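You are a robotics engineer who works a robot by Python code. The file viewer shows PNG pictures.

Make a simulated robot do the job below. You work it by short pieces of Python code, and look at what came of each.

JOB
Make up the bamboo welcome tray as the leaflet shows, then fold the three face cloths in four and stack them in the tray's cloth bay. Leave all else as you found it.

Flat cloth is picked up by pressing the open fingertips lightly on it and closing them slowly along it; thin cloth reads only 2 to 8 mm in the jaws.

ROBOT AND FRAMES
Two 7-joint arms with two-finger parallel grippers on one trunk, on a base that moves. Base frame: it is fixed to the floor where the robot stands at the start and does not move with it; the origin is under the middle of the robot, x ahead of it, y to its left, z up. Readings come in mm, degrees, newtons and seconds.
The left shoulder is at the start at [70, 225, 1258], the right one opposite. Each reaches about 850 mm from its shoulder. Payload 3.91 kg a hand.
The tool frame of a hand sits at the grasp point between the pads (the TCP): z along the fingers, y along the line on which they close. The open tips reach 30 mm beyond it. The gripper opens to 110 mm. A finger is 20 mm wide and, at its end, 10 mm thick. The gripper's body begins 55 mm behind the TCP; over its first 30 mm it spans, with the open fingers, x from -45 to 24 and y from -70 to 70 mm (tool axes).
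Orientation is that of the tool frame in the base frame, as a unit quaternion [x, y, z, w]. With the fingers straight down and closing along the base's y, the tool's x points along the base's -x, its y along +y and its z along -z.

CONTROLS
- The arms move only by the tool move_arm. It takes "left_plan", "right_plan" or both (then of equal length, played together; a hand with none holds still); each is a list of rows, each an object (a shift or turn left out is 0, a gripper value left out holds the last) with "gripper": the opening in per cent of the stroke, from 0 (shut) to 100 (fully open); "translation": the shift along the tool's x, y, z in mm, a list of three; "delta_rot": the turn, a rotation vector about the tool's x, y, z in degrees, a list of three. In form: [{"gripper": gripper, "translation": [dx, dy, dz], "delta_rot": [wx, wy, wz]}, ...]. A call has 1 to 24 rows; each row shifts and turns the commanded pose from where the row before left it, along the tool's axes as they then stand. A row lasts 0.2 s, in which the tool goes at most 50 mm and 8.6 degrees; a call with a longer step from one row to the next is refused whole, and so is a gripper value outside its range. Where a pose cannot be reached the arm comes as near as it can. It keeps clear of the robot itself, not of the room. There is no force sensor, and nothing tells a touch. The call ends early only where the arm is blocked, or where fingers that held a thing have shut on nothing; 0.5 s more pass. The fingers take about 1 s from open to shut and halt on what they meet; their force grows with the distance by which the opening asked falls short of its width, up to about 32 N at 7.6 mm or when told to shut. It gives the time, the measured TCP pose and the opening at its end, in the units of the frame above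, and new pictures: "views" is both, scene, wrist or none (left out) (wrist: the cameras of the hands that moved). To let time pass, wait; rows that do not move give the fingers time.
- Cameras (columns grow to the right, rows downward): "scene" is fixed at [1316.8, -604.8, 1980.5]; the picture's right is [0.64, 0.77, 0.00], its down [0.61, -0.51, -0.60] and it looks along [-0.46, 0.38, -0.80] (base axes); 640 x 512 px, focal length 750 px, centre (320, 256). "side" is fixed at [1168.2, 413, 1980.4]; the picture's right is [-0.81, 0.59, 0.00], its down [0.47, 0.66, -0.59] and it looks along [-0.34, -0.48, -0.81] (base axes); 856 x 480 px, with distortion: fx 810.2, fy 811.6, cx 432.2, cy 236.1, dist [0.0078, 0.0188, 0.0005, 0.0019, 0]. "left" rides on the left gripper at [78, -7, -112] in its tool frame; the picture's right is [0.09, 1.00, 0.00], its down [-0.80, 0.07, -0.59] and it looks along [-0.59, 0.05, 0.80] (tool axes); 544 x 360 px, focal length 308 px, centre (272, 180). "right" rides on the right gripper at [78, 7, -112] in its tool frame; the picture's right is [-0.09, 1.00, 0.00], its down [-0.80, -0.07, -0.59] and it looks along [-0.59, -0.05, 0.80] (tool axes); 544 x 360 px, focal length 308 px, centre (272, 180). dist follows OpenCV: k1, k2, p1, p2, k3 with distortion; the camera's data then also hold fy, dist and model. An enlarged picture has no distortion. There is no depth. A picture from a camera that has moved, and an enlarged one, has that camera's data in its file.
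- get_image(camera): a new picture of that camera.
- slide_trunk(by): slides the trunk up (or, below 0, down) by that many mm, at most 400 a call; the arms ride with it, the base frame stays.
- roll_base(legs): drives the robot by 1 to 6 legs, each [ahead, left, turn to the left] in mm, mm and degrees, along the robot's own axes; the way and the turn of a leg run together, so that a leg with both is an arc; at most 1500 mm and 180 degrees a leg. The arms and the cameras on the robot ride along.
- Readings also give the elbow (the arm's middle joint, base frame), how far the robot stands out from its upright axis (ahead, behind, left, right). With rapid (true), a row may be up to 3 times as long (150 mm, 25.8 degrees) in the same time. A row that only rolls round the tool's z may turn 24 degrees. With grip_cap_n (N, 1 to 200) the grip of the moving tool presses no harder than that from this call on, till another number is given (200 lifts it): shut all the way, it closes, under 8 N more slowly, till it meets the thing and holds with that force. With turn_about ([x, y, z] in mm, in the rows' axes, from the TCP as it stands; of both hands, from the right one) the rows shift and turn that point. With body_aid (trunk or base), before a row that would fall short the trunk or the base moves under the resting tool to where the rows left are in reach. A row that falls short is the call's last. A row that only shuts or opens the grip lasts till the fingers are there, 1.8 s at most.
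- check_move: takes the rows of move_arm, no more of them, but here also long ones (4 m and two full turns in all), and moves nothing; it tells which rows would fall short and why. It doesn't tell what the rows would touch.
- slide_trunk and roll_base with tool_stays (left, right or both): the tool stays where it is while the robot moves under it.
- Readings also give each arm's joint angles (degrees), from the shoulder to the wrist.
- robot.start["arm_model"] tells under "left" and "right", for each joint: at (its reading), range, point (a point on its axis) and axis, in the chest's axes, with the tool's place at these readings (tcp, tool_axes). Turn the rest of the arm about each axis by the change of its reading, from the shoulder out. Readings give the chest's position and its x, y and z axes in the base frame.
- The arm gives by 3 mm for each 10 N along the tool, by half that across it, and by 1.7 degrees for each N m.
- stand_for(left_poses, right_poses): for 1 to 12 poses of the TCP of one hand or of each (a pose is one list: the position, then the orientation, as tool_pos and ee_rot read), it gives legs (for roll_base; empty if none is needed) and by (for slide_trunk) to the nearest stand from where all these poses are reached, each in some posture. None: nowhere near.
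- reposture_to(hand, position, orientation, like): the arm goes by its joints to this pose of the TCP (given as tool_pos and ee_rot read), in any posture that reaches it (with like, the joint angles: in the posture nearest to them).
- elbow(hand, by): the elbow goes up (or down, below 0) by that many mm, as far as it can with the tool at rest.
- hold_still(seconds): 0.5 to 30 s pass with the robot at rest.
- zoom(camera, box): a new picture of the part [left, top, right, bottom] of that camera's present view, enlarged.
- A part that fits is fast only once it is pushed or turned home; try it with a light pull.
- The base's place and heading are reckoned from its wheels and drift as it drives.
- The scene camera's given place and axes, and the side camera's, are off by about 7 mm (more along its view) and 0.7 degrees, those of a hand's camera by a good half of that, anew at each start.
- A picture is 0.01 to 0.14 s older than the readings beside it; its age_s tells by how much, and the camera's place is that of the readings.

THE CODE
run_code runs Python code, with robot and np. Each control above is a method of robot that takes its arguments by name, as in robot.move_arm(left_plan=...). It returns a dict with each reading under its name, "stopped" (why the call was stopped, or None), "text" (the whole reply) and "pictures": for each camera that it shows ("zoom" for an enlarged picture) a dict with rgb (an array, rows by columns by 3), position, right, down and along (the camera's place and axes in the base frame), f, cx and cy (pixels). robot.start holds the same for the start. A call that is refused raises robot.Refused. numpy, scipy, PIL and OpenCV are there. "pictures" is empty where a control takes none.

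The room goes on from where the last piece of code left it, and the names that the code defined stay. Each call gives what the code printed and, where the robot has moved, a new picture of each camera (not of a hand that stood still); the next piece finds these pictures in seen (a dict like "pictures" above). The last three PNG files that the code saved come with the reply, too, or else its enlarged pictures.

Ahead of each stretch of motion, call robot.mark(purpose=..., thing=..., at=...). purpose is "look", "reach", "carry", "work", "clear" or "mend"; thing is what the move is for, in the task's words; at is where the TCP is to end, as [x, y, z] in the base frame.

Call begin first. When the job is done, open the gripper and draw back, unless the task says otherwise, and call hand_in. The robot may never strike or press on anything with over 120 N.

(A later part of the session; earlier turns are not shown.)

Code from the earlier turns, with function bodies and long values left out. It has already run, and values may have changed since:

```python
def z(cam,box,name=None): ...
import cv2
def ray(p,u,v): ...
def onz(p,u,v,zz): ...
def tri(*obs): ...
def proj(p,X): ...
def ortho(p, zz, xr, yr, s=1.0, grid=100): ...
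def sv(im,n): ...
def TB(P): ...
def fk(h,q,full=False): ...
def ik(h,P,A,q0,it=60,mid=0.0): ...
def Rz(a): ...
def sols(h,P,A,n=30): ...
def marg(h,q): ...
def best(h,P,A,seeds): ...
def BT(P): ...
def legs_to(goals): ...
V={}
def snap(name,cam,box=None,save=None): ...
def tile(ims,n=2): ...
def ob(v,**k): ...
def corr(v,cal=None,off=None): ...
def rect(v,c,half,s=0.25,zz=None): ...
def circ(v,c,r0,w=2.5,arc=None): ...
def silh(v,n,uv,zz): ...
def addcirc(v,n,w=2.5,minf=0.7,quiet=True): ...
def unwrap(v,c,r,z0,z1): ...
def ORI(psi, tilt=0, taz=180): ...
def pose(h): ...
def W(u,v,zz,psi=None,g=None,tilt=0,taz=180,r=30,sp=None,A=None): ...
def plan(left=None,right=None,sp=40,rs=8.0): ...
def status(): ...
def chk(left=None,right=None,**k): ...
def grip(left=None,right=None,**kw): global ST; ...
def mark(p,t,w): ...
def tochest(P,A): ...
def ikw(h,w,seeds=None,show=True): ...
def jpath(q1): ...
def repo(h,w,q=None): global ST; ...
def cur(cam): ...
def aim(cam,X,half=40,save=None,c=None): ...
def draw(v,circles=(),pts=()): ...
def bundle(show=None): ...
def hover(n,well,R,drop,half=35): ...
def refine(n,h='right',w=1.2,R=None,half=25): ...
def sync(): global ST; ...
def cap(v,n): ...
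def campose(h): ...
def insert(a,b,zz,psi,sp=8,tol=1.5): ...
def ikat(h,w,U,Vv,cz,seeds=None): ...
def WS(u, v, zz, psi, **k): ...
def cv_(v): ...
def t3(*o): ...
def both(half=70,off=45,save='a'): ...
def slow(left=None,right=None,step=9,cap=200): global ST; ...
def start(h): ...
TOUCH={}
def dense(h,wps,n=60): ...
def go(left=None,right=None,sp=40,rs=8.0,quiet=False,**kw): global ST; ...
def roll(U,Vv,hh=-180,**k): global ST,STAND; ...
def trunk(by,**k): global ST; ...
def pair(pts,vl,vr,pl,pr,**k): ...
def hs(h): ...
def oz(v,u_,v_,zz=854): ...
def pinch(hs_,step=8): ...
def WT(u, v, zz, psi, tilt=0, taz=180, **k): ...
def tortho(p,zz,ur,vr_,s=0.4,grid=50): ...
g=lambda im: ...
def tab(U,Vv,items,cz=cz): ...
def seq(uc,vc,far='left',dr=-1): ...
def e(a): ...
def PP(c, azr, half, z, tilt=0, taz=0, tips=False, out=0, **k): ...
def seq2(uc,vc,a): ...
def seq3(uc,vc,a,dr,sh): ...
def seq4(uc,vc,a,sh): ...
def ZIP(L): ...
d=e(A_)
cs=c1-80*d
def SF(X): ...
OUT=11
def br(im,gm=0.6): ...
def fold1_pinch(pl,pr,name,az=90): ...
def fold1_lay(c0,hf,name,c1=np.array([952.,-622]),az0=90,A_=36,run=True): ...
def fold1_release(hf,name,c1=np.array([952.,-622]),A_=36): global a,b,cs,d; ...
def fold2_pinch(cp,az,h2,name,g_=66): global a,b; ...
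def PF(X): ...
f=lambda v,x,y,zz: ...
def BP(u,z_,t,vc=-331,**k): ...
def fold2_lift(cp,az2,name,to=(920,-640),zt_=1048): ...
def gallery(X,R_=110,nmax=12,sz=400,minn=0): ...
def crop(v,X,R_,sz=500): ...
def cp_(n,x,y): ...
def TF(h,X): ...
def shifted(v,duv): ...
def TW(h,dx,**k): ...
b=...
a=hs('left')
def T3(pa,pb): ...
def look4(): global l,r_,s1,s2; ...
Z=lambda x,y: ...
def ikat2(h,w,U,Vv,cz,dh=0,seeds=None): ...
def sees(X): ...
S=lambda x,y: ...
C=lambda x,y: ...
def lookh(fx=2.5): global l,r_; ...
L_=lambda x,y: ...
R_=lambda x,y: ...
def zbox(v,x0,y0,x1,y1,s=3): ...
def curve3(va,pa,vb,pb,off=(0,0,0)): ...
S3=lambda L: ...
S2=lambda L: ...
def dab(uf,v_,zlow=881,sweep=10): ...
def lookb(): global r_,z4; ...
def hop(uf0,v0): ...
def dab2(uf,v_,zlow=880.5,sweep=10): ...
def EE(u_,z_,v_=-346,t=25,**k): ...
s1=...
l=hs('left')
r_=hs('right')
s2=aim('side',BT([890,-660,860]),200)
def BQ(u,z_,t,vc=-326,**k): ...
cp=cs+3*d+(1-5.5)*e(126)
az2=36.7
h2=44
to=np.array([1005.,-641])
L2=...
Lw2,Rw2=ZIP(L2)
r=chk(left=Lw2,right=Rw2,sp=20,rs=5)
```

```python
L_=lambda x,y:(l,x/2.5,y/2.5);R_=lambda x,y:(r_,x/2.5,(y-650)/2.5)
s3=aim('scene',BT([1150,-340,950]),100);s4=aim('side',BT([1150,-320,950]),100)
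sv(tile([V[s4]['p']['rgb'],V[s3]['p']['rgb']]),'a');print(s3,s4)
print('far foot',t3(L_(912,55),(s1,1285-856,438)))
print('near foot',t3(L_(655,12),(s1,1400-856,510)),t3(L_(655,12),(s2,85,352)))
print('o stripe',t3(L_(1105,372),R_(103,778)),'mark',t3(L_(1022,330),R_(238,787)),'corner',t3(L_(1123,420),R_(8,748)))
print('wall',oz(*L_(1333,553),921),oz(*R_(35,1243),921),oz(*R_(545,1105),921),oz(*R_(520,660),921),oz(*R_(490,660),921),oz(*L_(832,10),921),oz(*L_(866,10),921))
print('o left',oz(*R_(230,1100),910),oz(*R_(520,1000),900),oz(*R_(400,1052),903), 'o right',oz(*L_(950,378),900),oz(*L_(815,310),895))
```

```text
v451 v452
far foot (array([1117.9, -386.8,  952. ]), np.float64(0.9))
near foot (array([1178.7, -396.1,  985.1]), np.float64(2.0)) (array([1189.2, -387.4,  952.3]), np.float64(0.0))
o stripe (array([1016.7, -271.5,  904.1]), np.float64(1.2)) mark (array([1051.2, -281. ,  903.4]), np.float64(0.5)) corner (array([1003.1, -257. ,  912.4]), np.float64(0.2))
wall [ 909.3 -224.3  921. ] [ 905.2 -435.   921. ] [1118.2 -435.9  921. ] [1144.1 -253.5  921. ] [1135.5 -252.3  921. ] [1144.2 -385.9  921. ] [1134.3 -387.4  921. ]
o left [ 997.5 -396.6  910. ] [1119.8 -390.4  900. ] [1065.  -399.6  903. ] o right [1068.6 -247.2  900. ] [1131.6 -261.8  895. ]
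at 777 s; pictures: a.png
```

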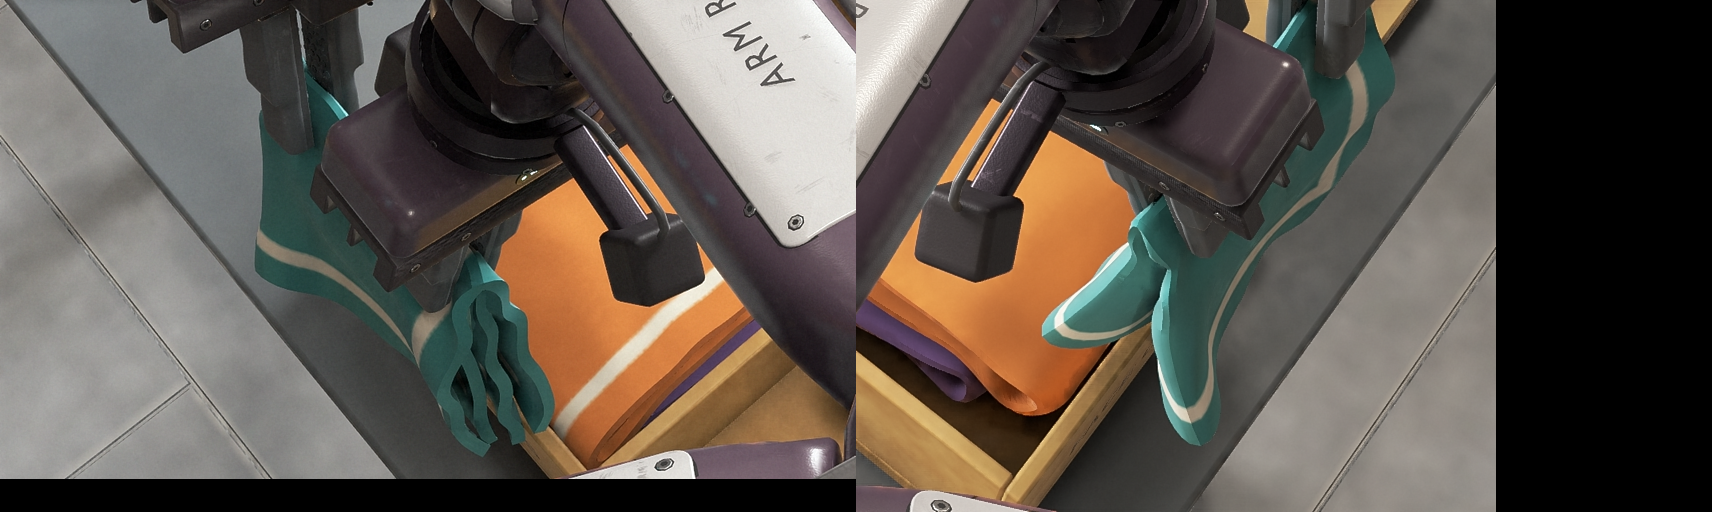

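```python
vc=-325
L=[BQ(1138,1035,23,vc,r=8),BQ(1132,1013,25,vc,r=6,sp=10),BQ(1105,1008,25,vc,sp=12),BQ(1072,1004,25,vc,sp=12),BQ(1042,993,25,vc,sp=12)]
Lw,Rw=ZIP(L)
r=chk(left=Lw,right=Rw,sp=14,rs=5)
def look5():
    global l,r_,s1,s2
    l=hs('left');r_=hs('right');s2=aim('side',BT([1060,-330,920]),120);s1=aim('scene',BT([1060,-330,920]),120)
    sv(tile([V[s2]['p']['rgb'],V[s1]['p']['rgb']]),'a');sv(cv2.resize(tile([V[l]['p']['rgb'][:260],V[r_]['p']['rgb'][:260]],1),None,fx=2.5,fy=2.5,interpolation=cv2.INTER_CUBIC),'b');print(l,r_,s2,s1)
if 'every row' in r['text']:
    mark('carry','teal face cloth',BQ(1001,927,25,vc)[0])
    go(left=Lw,right=Rw,sp=14,rs=5)
    look5()
```

```text
14 rows: every row is in reach
left 14 rows, err [-0.2 -0.8 -0.1] w 9.1
right 14 rows, err [-0.6 -1.3 -0.2] w 8.6
v453 v454 v455 v456
at 780 s; pictures: scene, right, left, side, a.png, b.png
```

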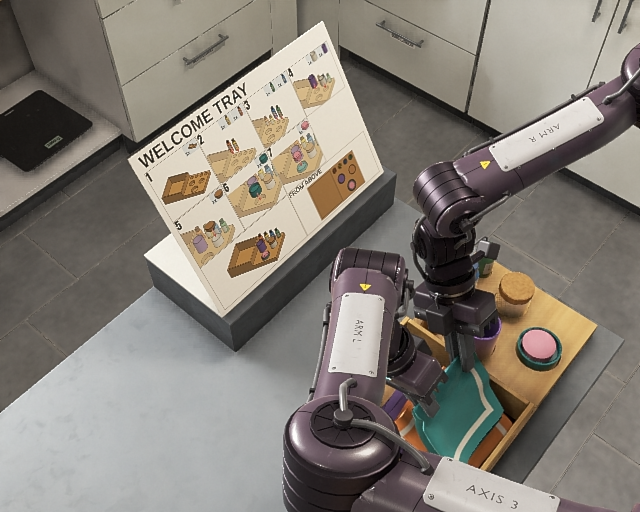

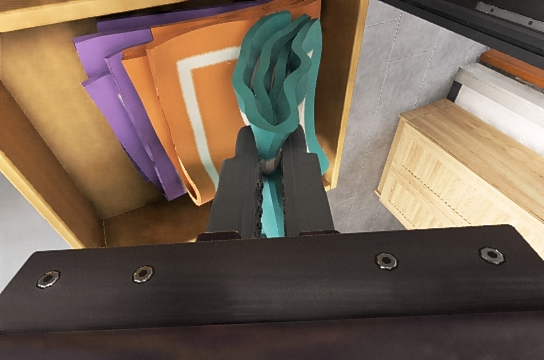

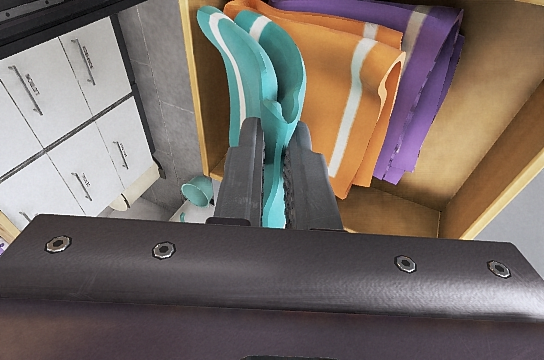

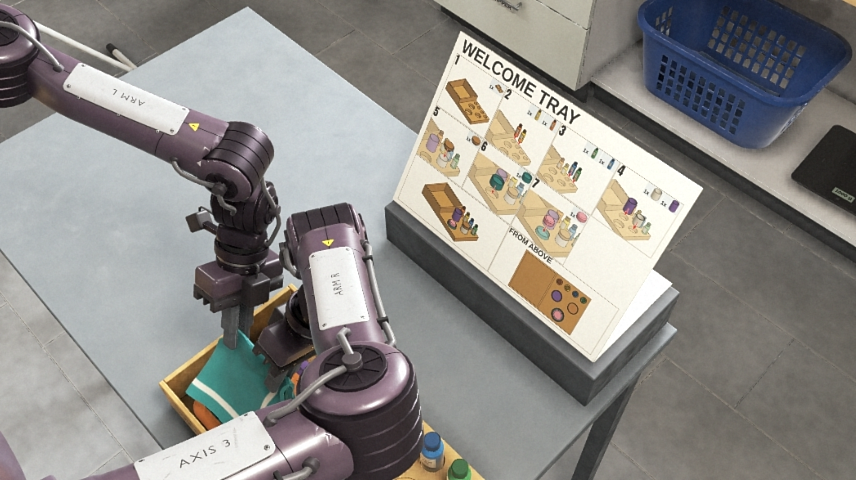

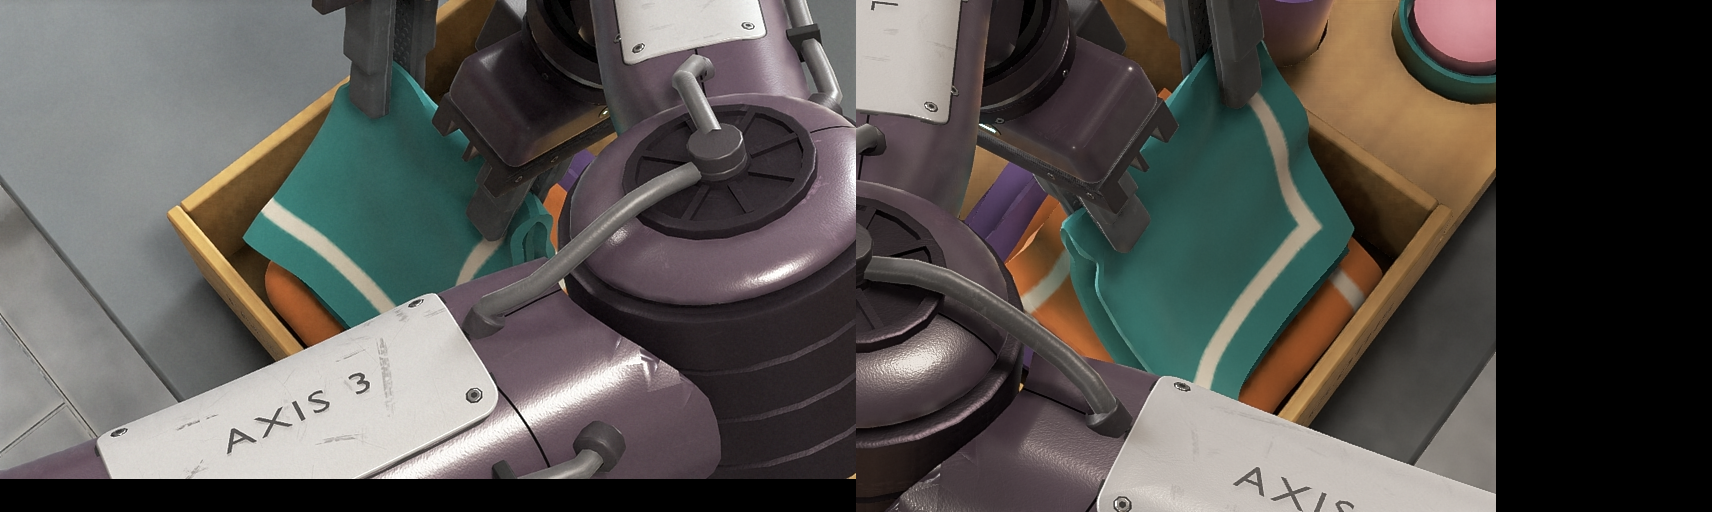

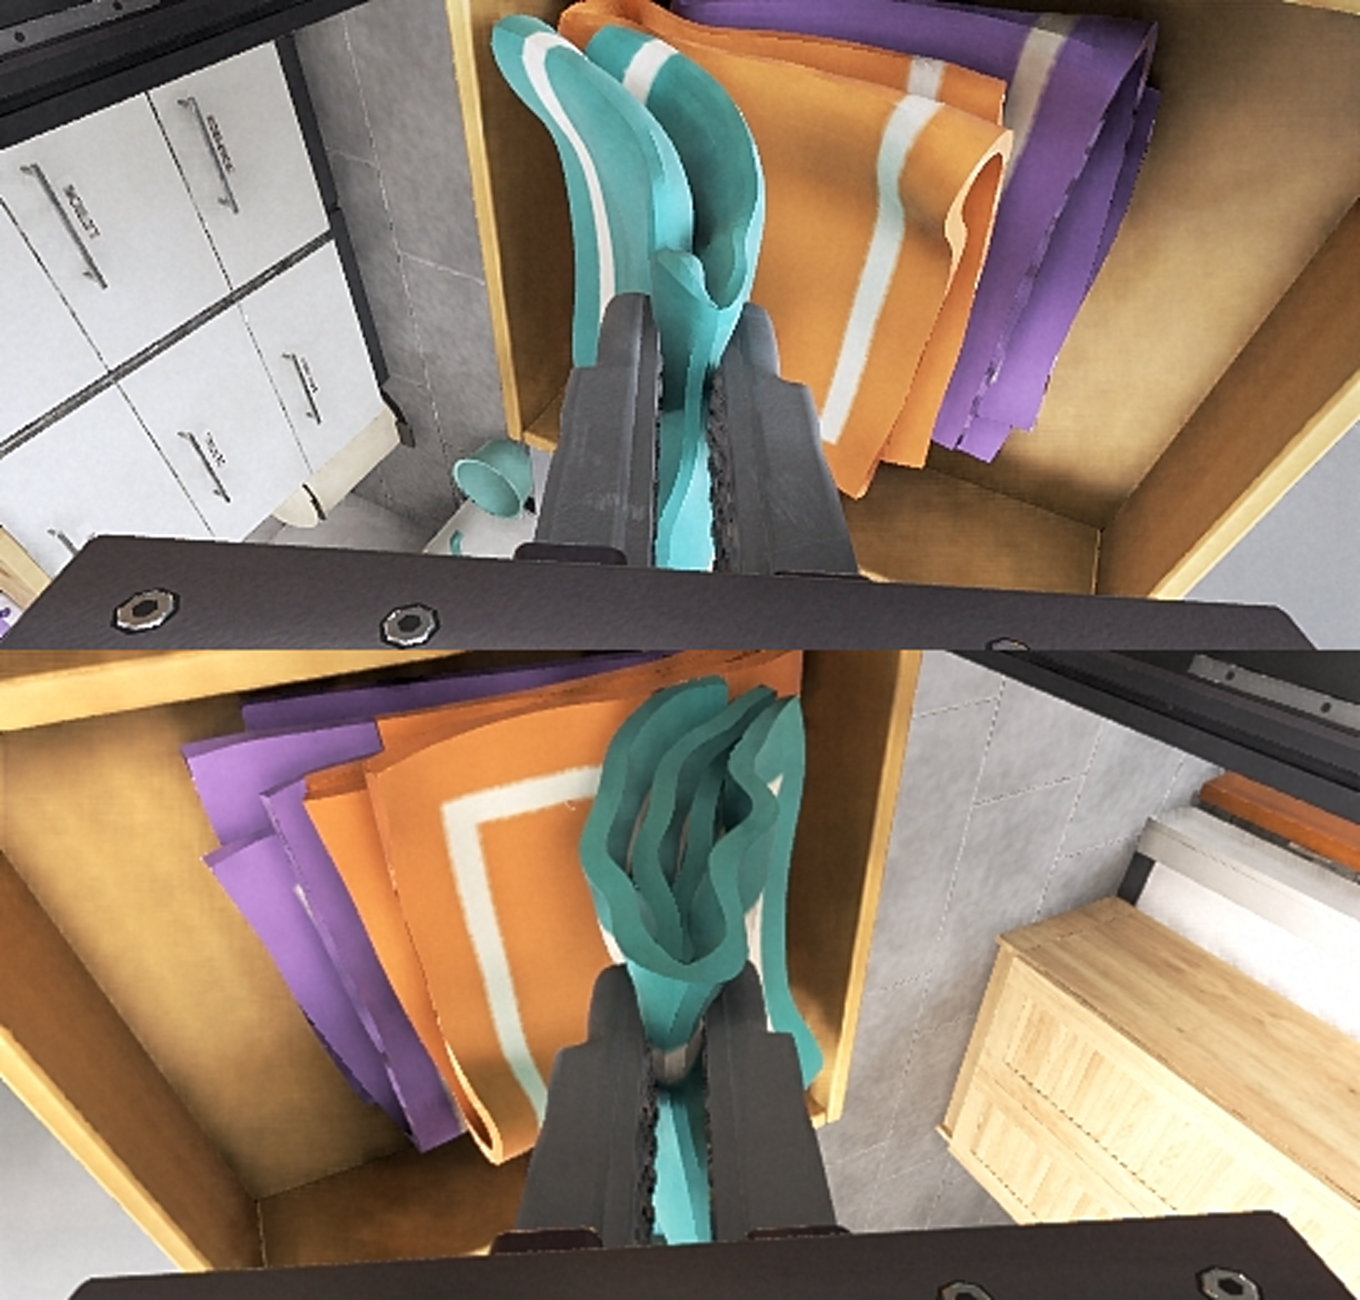

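```python
L_=lambda x,y:(l,x/2.5,y/2.5);R_=lambda x,y:(r_,x/2.5,(y-650)/2.5)
for nm,p in [('bot crease',L_(590,45)),('top crease',L_(495,45)),('bot open',R_(724,680)),('top open',R_(798,700))]:
    print(nm,oz(*p,904),oz(*p,920))
L=[BQ(1019,972,25,vc,sp=12),BQ(1003,948,25,vc,sp=10),BQ(994,930,25,vc,sp=8)]
Lw,Rw=ZIP(L)
r=chk(left=Lw,right=Rw,sp=12,rs=5)
if 'every row' in r['text']:
    go(left=Lw,right=Rw,sp=12,rs=5)
    look5()
```

```text
bot crease [1111.5 -385.5  904. ] [1102.2 -391.9  920. ]
top crease [1143.8 -379.3  904. ] [1131.9 -386.2  920. ]
bot open [1098.7 -257.3  904. ] [1090.3 -251.6  920. ]
top open [1122.4 -266.7  904. ] [1112.1 -260.2  920. ]
10 rows: every row is in reach
left 10 rows, err [ 0.2 -0.2 -0.3] w 9.1
right 10 rows, err [-0.5 -1.3  0. ] w 8.6
v457 v458 v459 v460
at 783 s; pictures: scene, right, left, side, a.png, b.png
```

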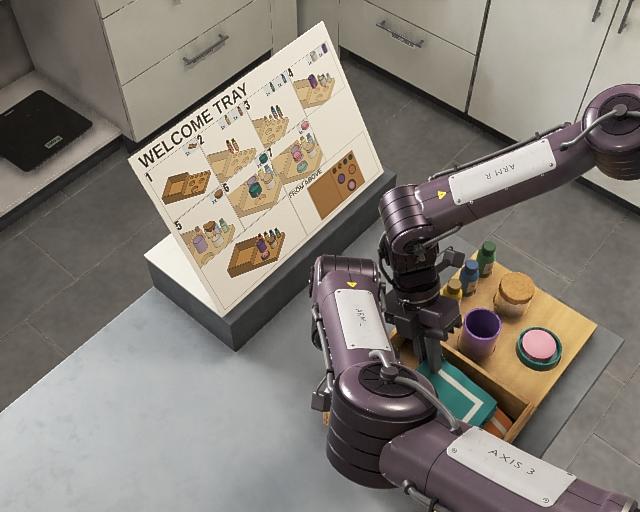

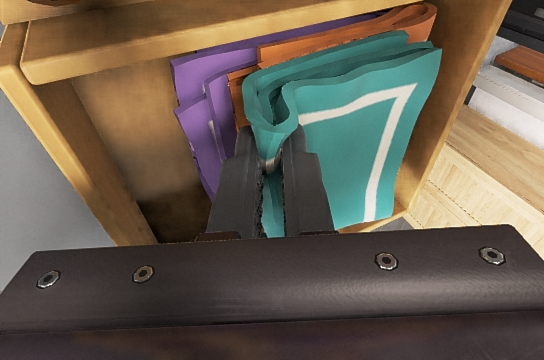

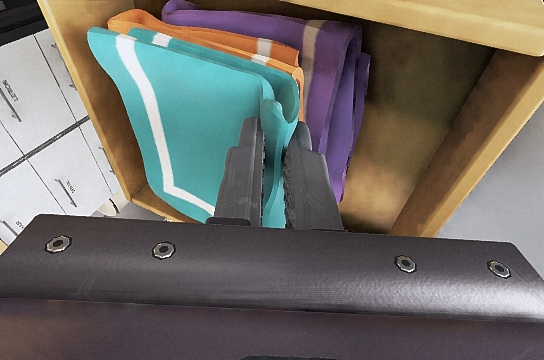

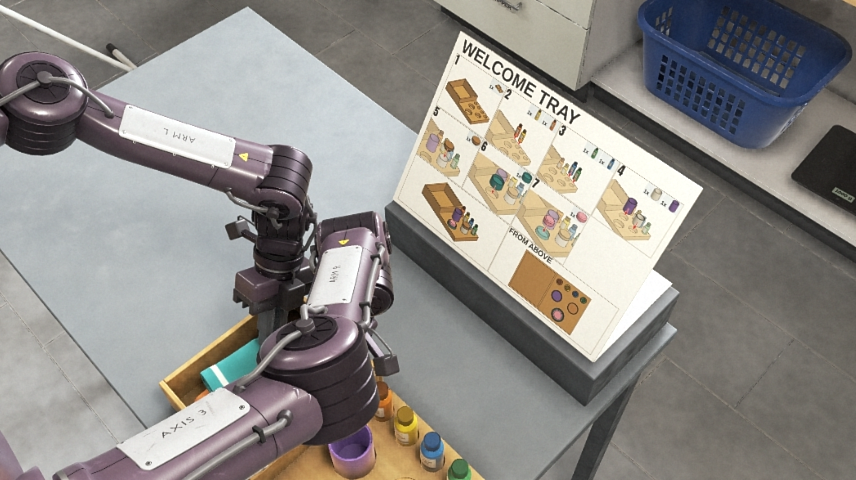

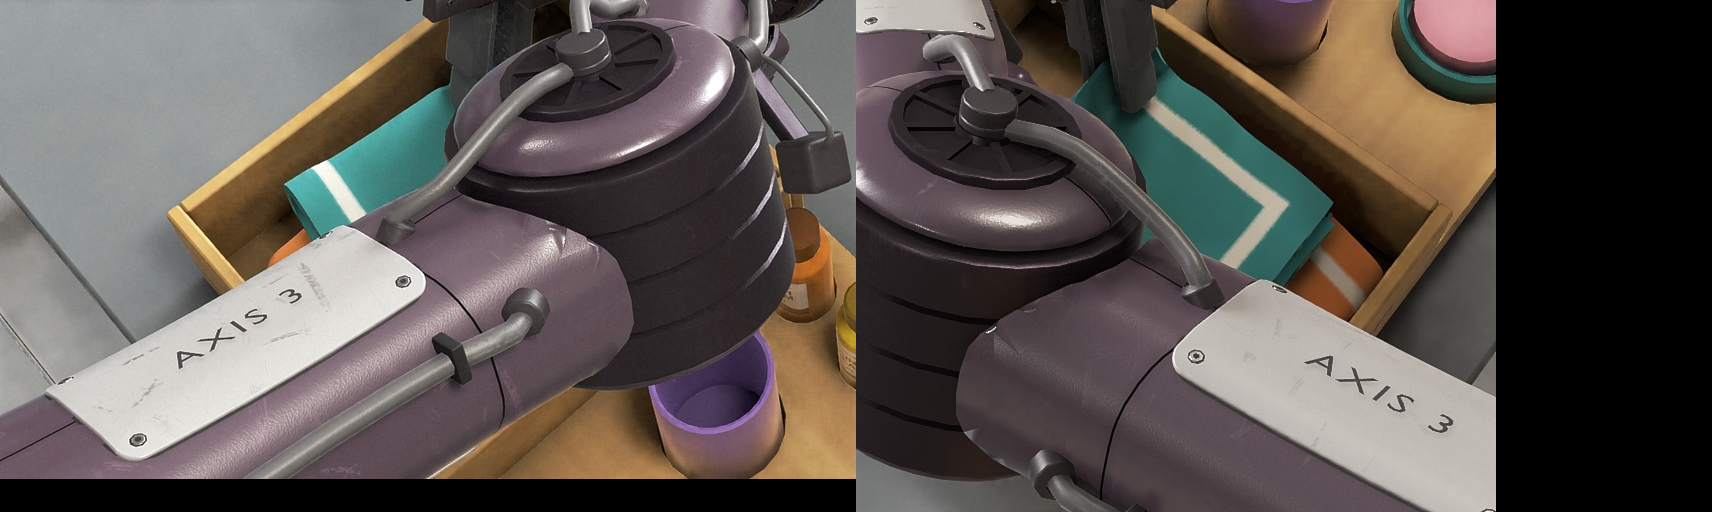

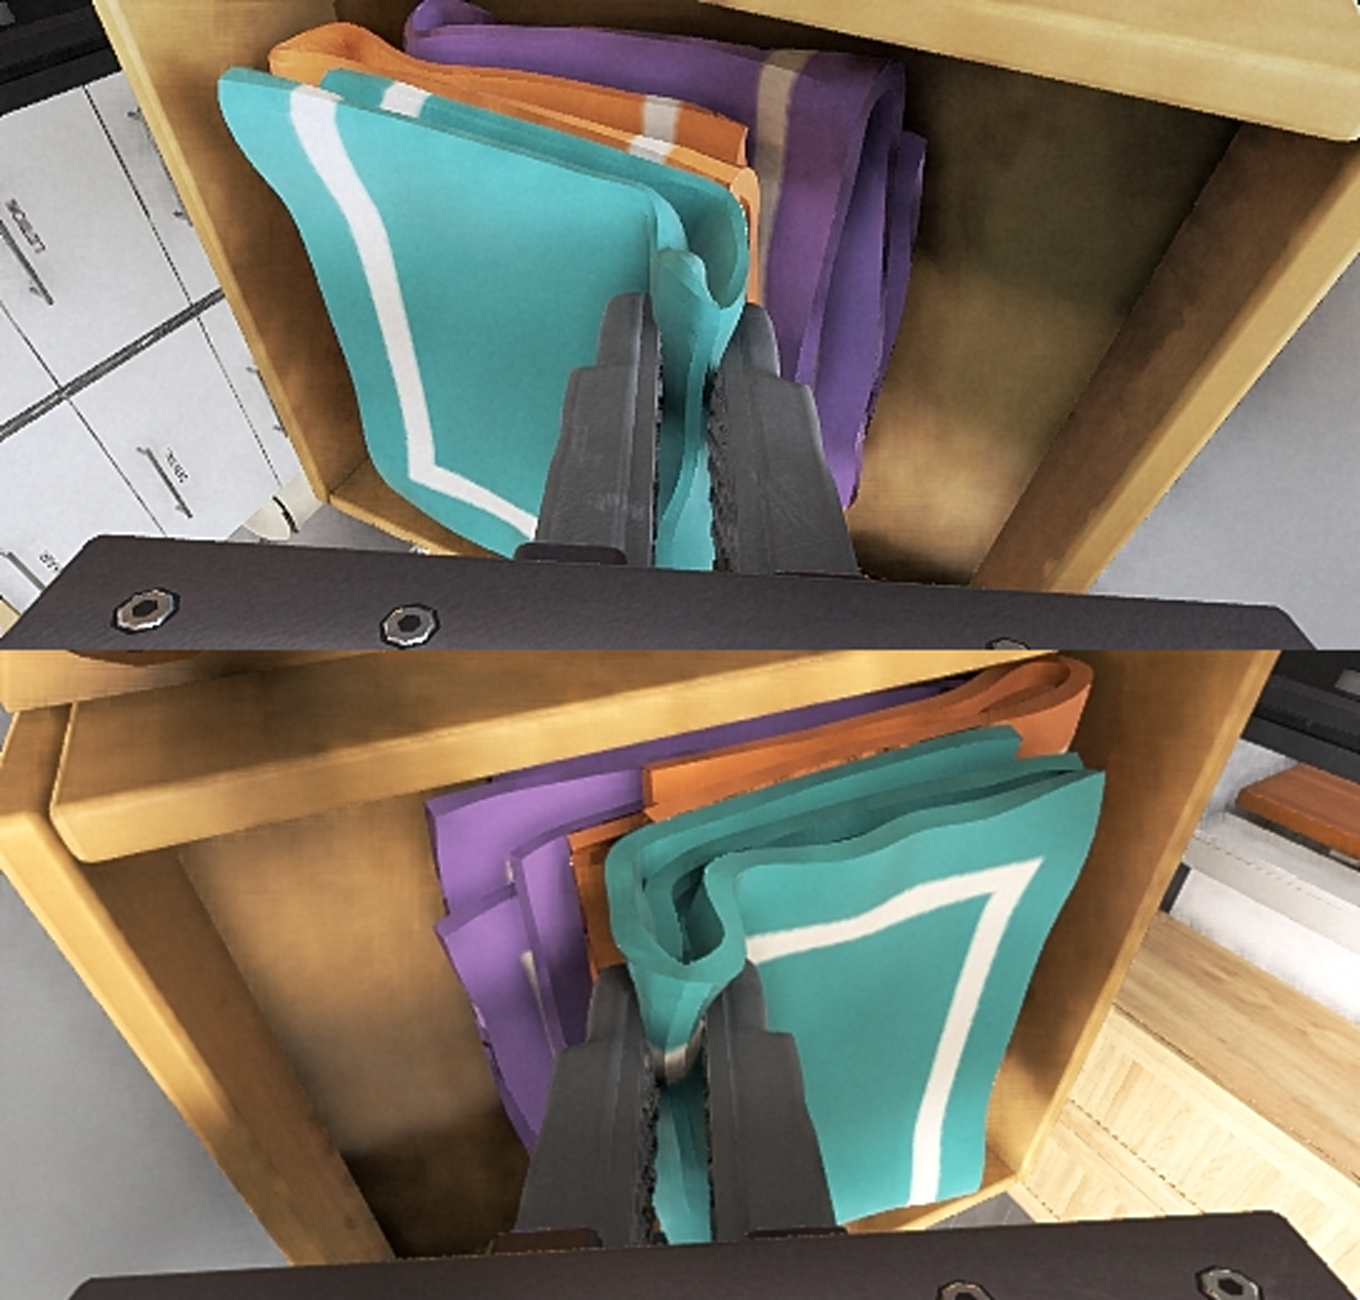

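```python
L=[BQ(990,932,21,vc,g=25,sp=1.5,r=2),BQ(975,941,8,vc,g=26,sp=7,r=4),BQ(973,978,3,vc,g=30,sp=16,r=10)]
Lw,Rw=ZIP(L)
Lw+=[WT(1035,-420,1050,-90,0,g=70,sp=30)];Rw+=[WT(1035,-230,1050,90,0,g=70,sp=30)]
r=chk(left=Lw,right=Rw,sp=25,rs=6)
if 'every row' in r['text']:
    mark('clear','teal face cloth',Lw[-1])
    go(left=Lw,right=Rw,sp=25,rs=6)
    look5()
```

```text
12 rows: every row is in reach
left 12 rows, err [-0.8 -0.2  0.2] w 70.1
right 12 rows, err [ 0.8 -0.   0.4] w 69.8
v461 v462 v463 v464
at 786 s; pictures: scene, right, left, side, a.png, b.png
```

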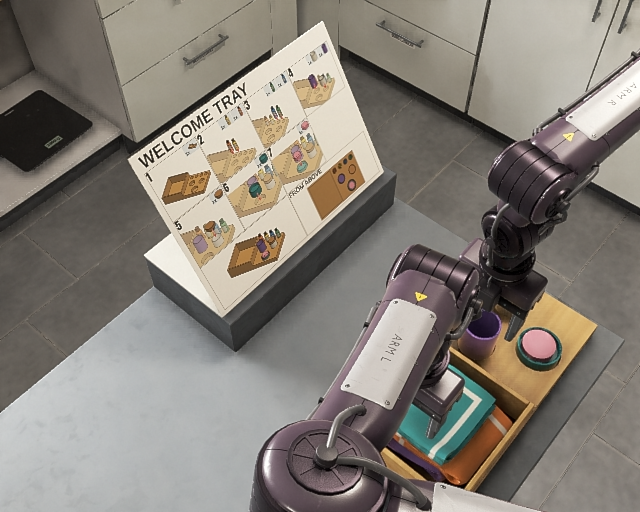

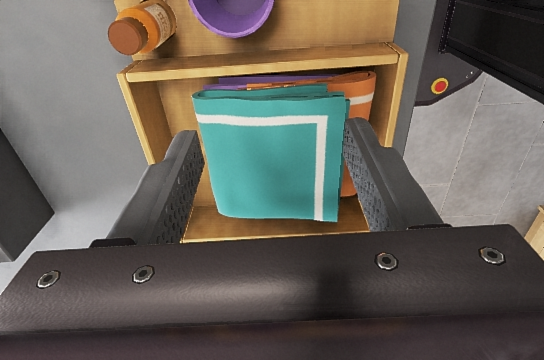

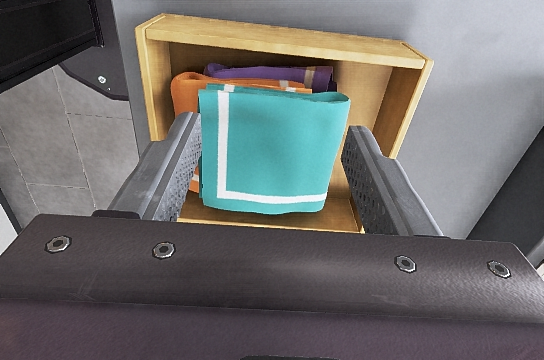

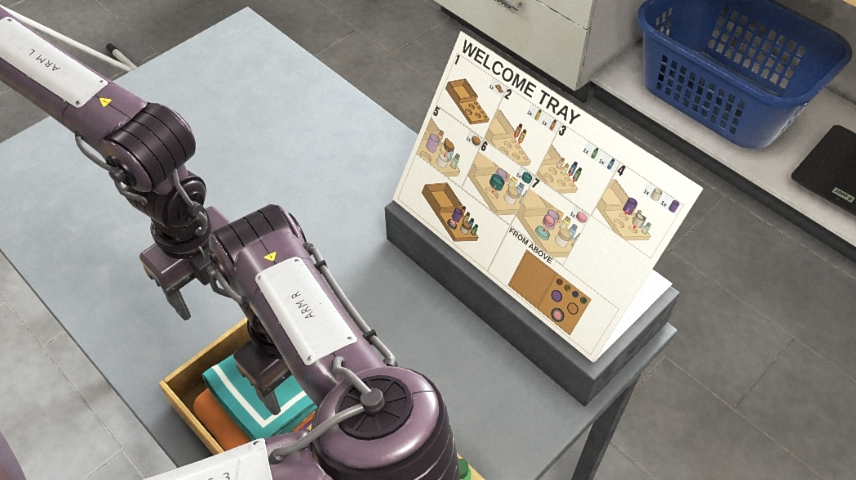

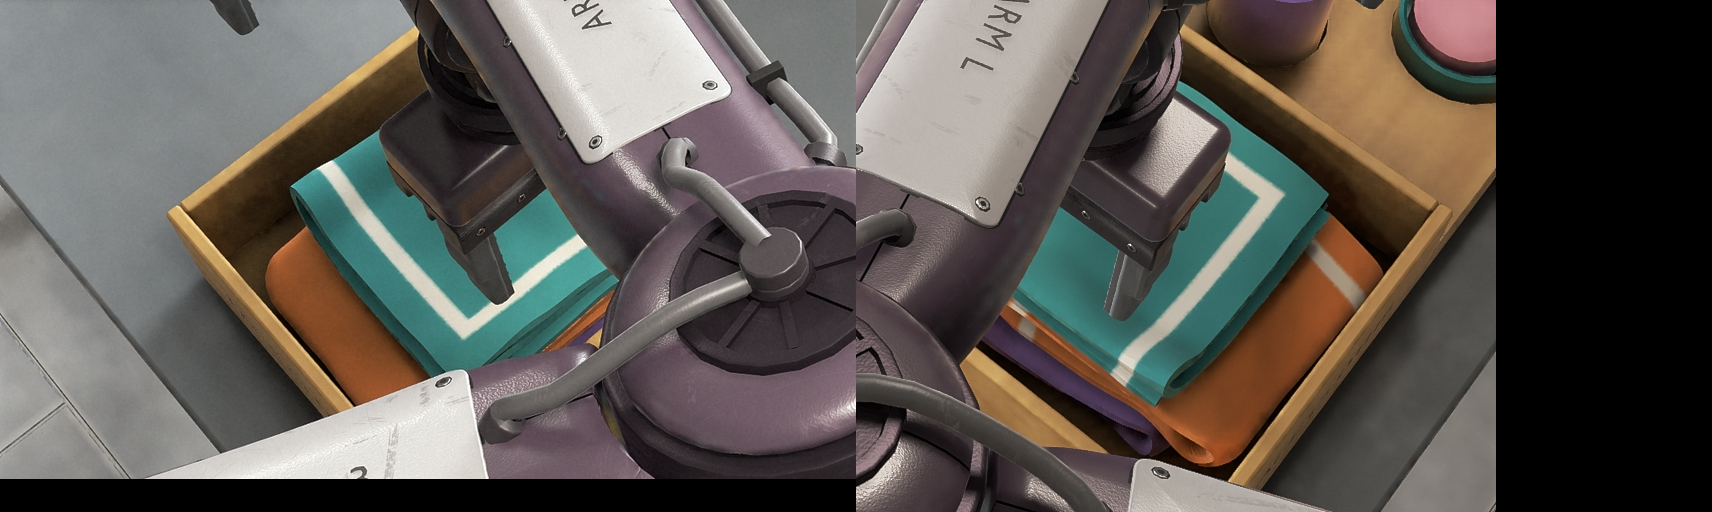

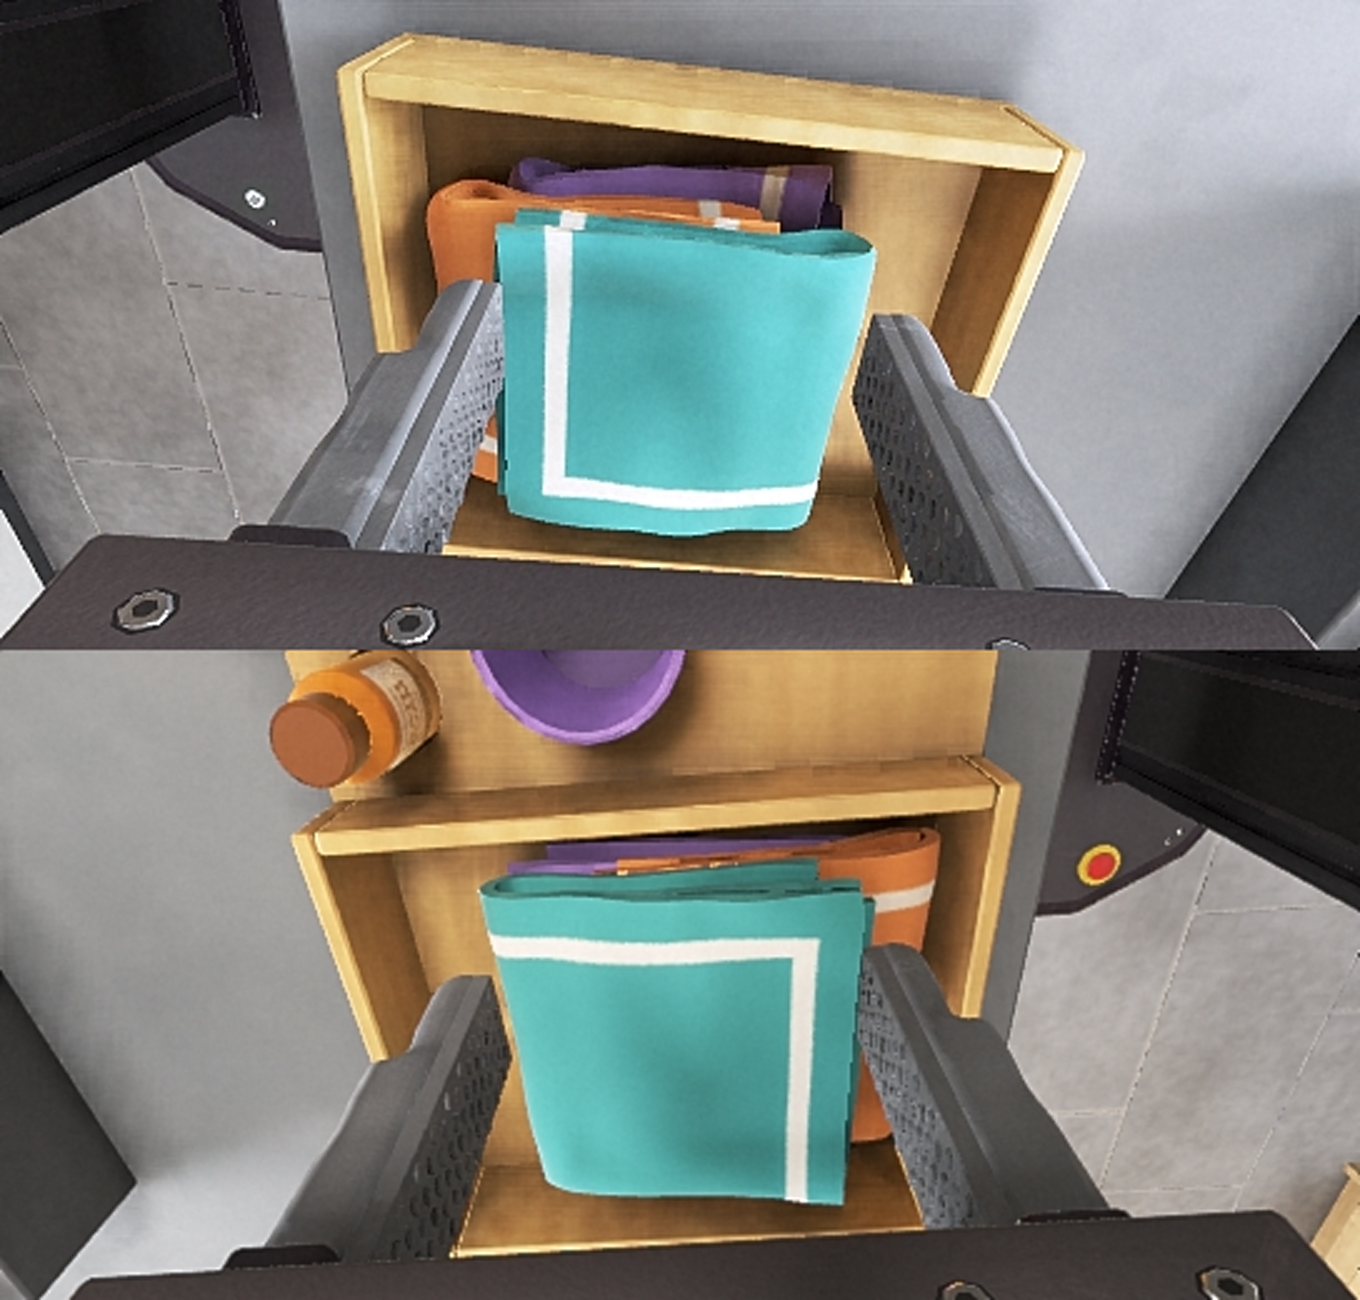

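```python
Lw=[WT(1185,-590,1075,-90,0,g=110)];Rw=[WT(1185,-70,1075,90,0,g=110)]
r=chk(left=Lw,right=Rw,sp=35)
if 'every row' in r['text']:
    mark('clear','welcome tray',Lw[-1])
    go(left=Lw,right=Rw,sp=35)
    f1=aim('scene',BT([1020,-220,900]),200);f2=aim('side',BT([1020,-230,900]),190);f3=aim('scene',BT([640,-210,1070]),210)
    for n,k in ((f1,'a'),(f2,'b'),(f3,'c')): sv(cv2.resize(V[n]['p']['rgb'],None,fx=1.8,fy=1.8,interpolation=cv2.INTER_CUBIC),k)
    print(f1,f2,f3);status()
```

```text
8 rows: left hand would fall short: row 8 (row 8: joint 4, 5 at its end (1 is at the shoulder); short by 9.0 mm and 0.0 degrees; the last pose is in reach with the trunk moved by -250.0 mm; with body_aid the robot looks for a place from which the rows are in reach)
right hand would fall short: row 8 (row 8: joint 4, 5 at its end (1 is at the shoulder); short by 9.0 mm and 0.0 degrees; the last pose is in reach with the trunk moved by -250.0 mm; with body_aid the robot looks for a place from which the rows are in reach)
at 786 s; pictures: scene, side
```

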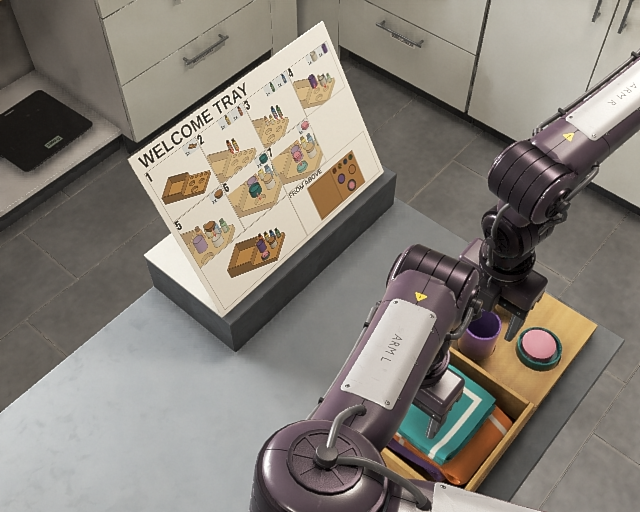

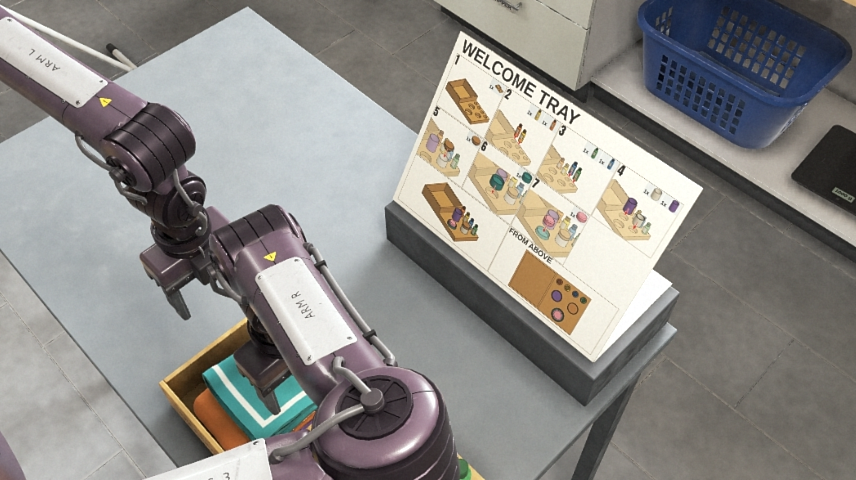

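```python
Lw=[WT(1160,-600,1065,-90,0,g=110)];Rw=[WT(1160,-50,1065,90,0,g=110)]
r=chk(left=Lw,right=Rw,sp=35)
if 'every row' in r['text']:
    mark('clear','welcome tray',Lw[-1])
    go(left=Lw,right=Rw,sp=35)
    f1=aim('scene',BT([1020,-220,900]),200);f2=aim('side',BT([1020,-230,900]),190);f3=aim('scene',BT([640,-210,1070]),210)
    for n,k in ((f1,'a'),(f2,'b'),(f3,'c')): sv(cv2.resize(V[n]['p']['rgb'],None,fx=1.8,fy=1.8,interpolation=cv2.INTER_CUBIC),k)
    print(f1,f2,f3);status()
```

```text
8 rows: every row is in reach
left 8 rows, err [ 0.3 -0.8  0.2] w 107.5
right 8 rows, err [-0.5  0.3  0.4] w 110.1
v465 v466 v467
left [1160.3 -600.8 1095.2] psi 270.1 tilt 0.5 w 107.5 [ 102.   79. -117.  140.  -78.  -10.   59.] elb [1302. -844. 1421.]
right [1159.5  -49.7 1095.4] psi 90.2 tilt 0.3 w 110.1 [ 103.   80. -117.  139.  -78.  -10.   58.] elb [1311.  190. 1420.]
t 788.5 stopped None
at 789 s; pictures: scene, right, left, side, a.png, b.png, c.png
```

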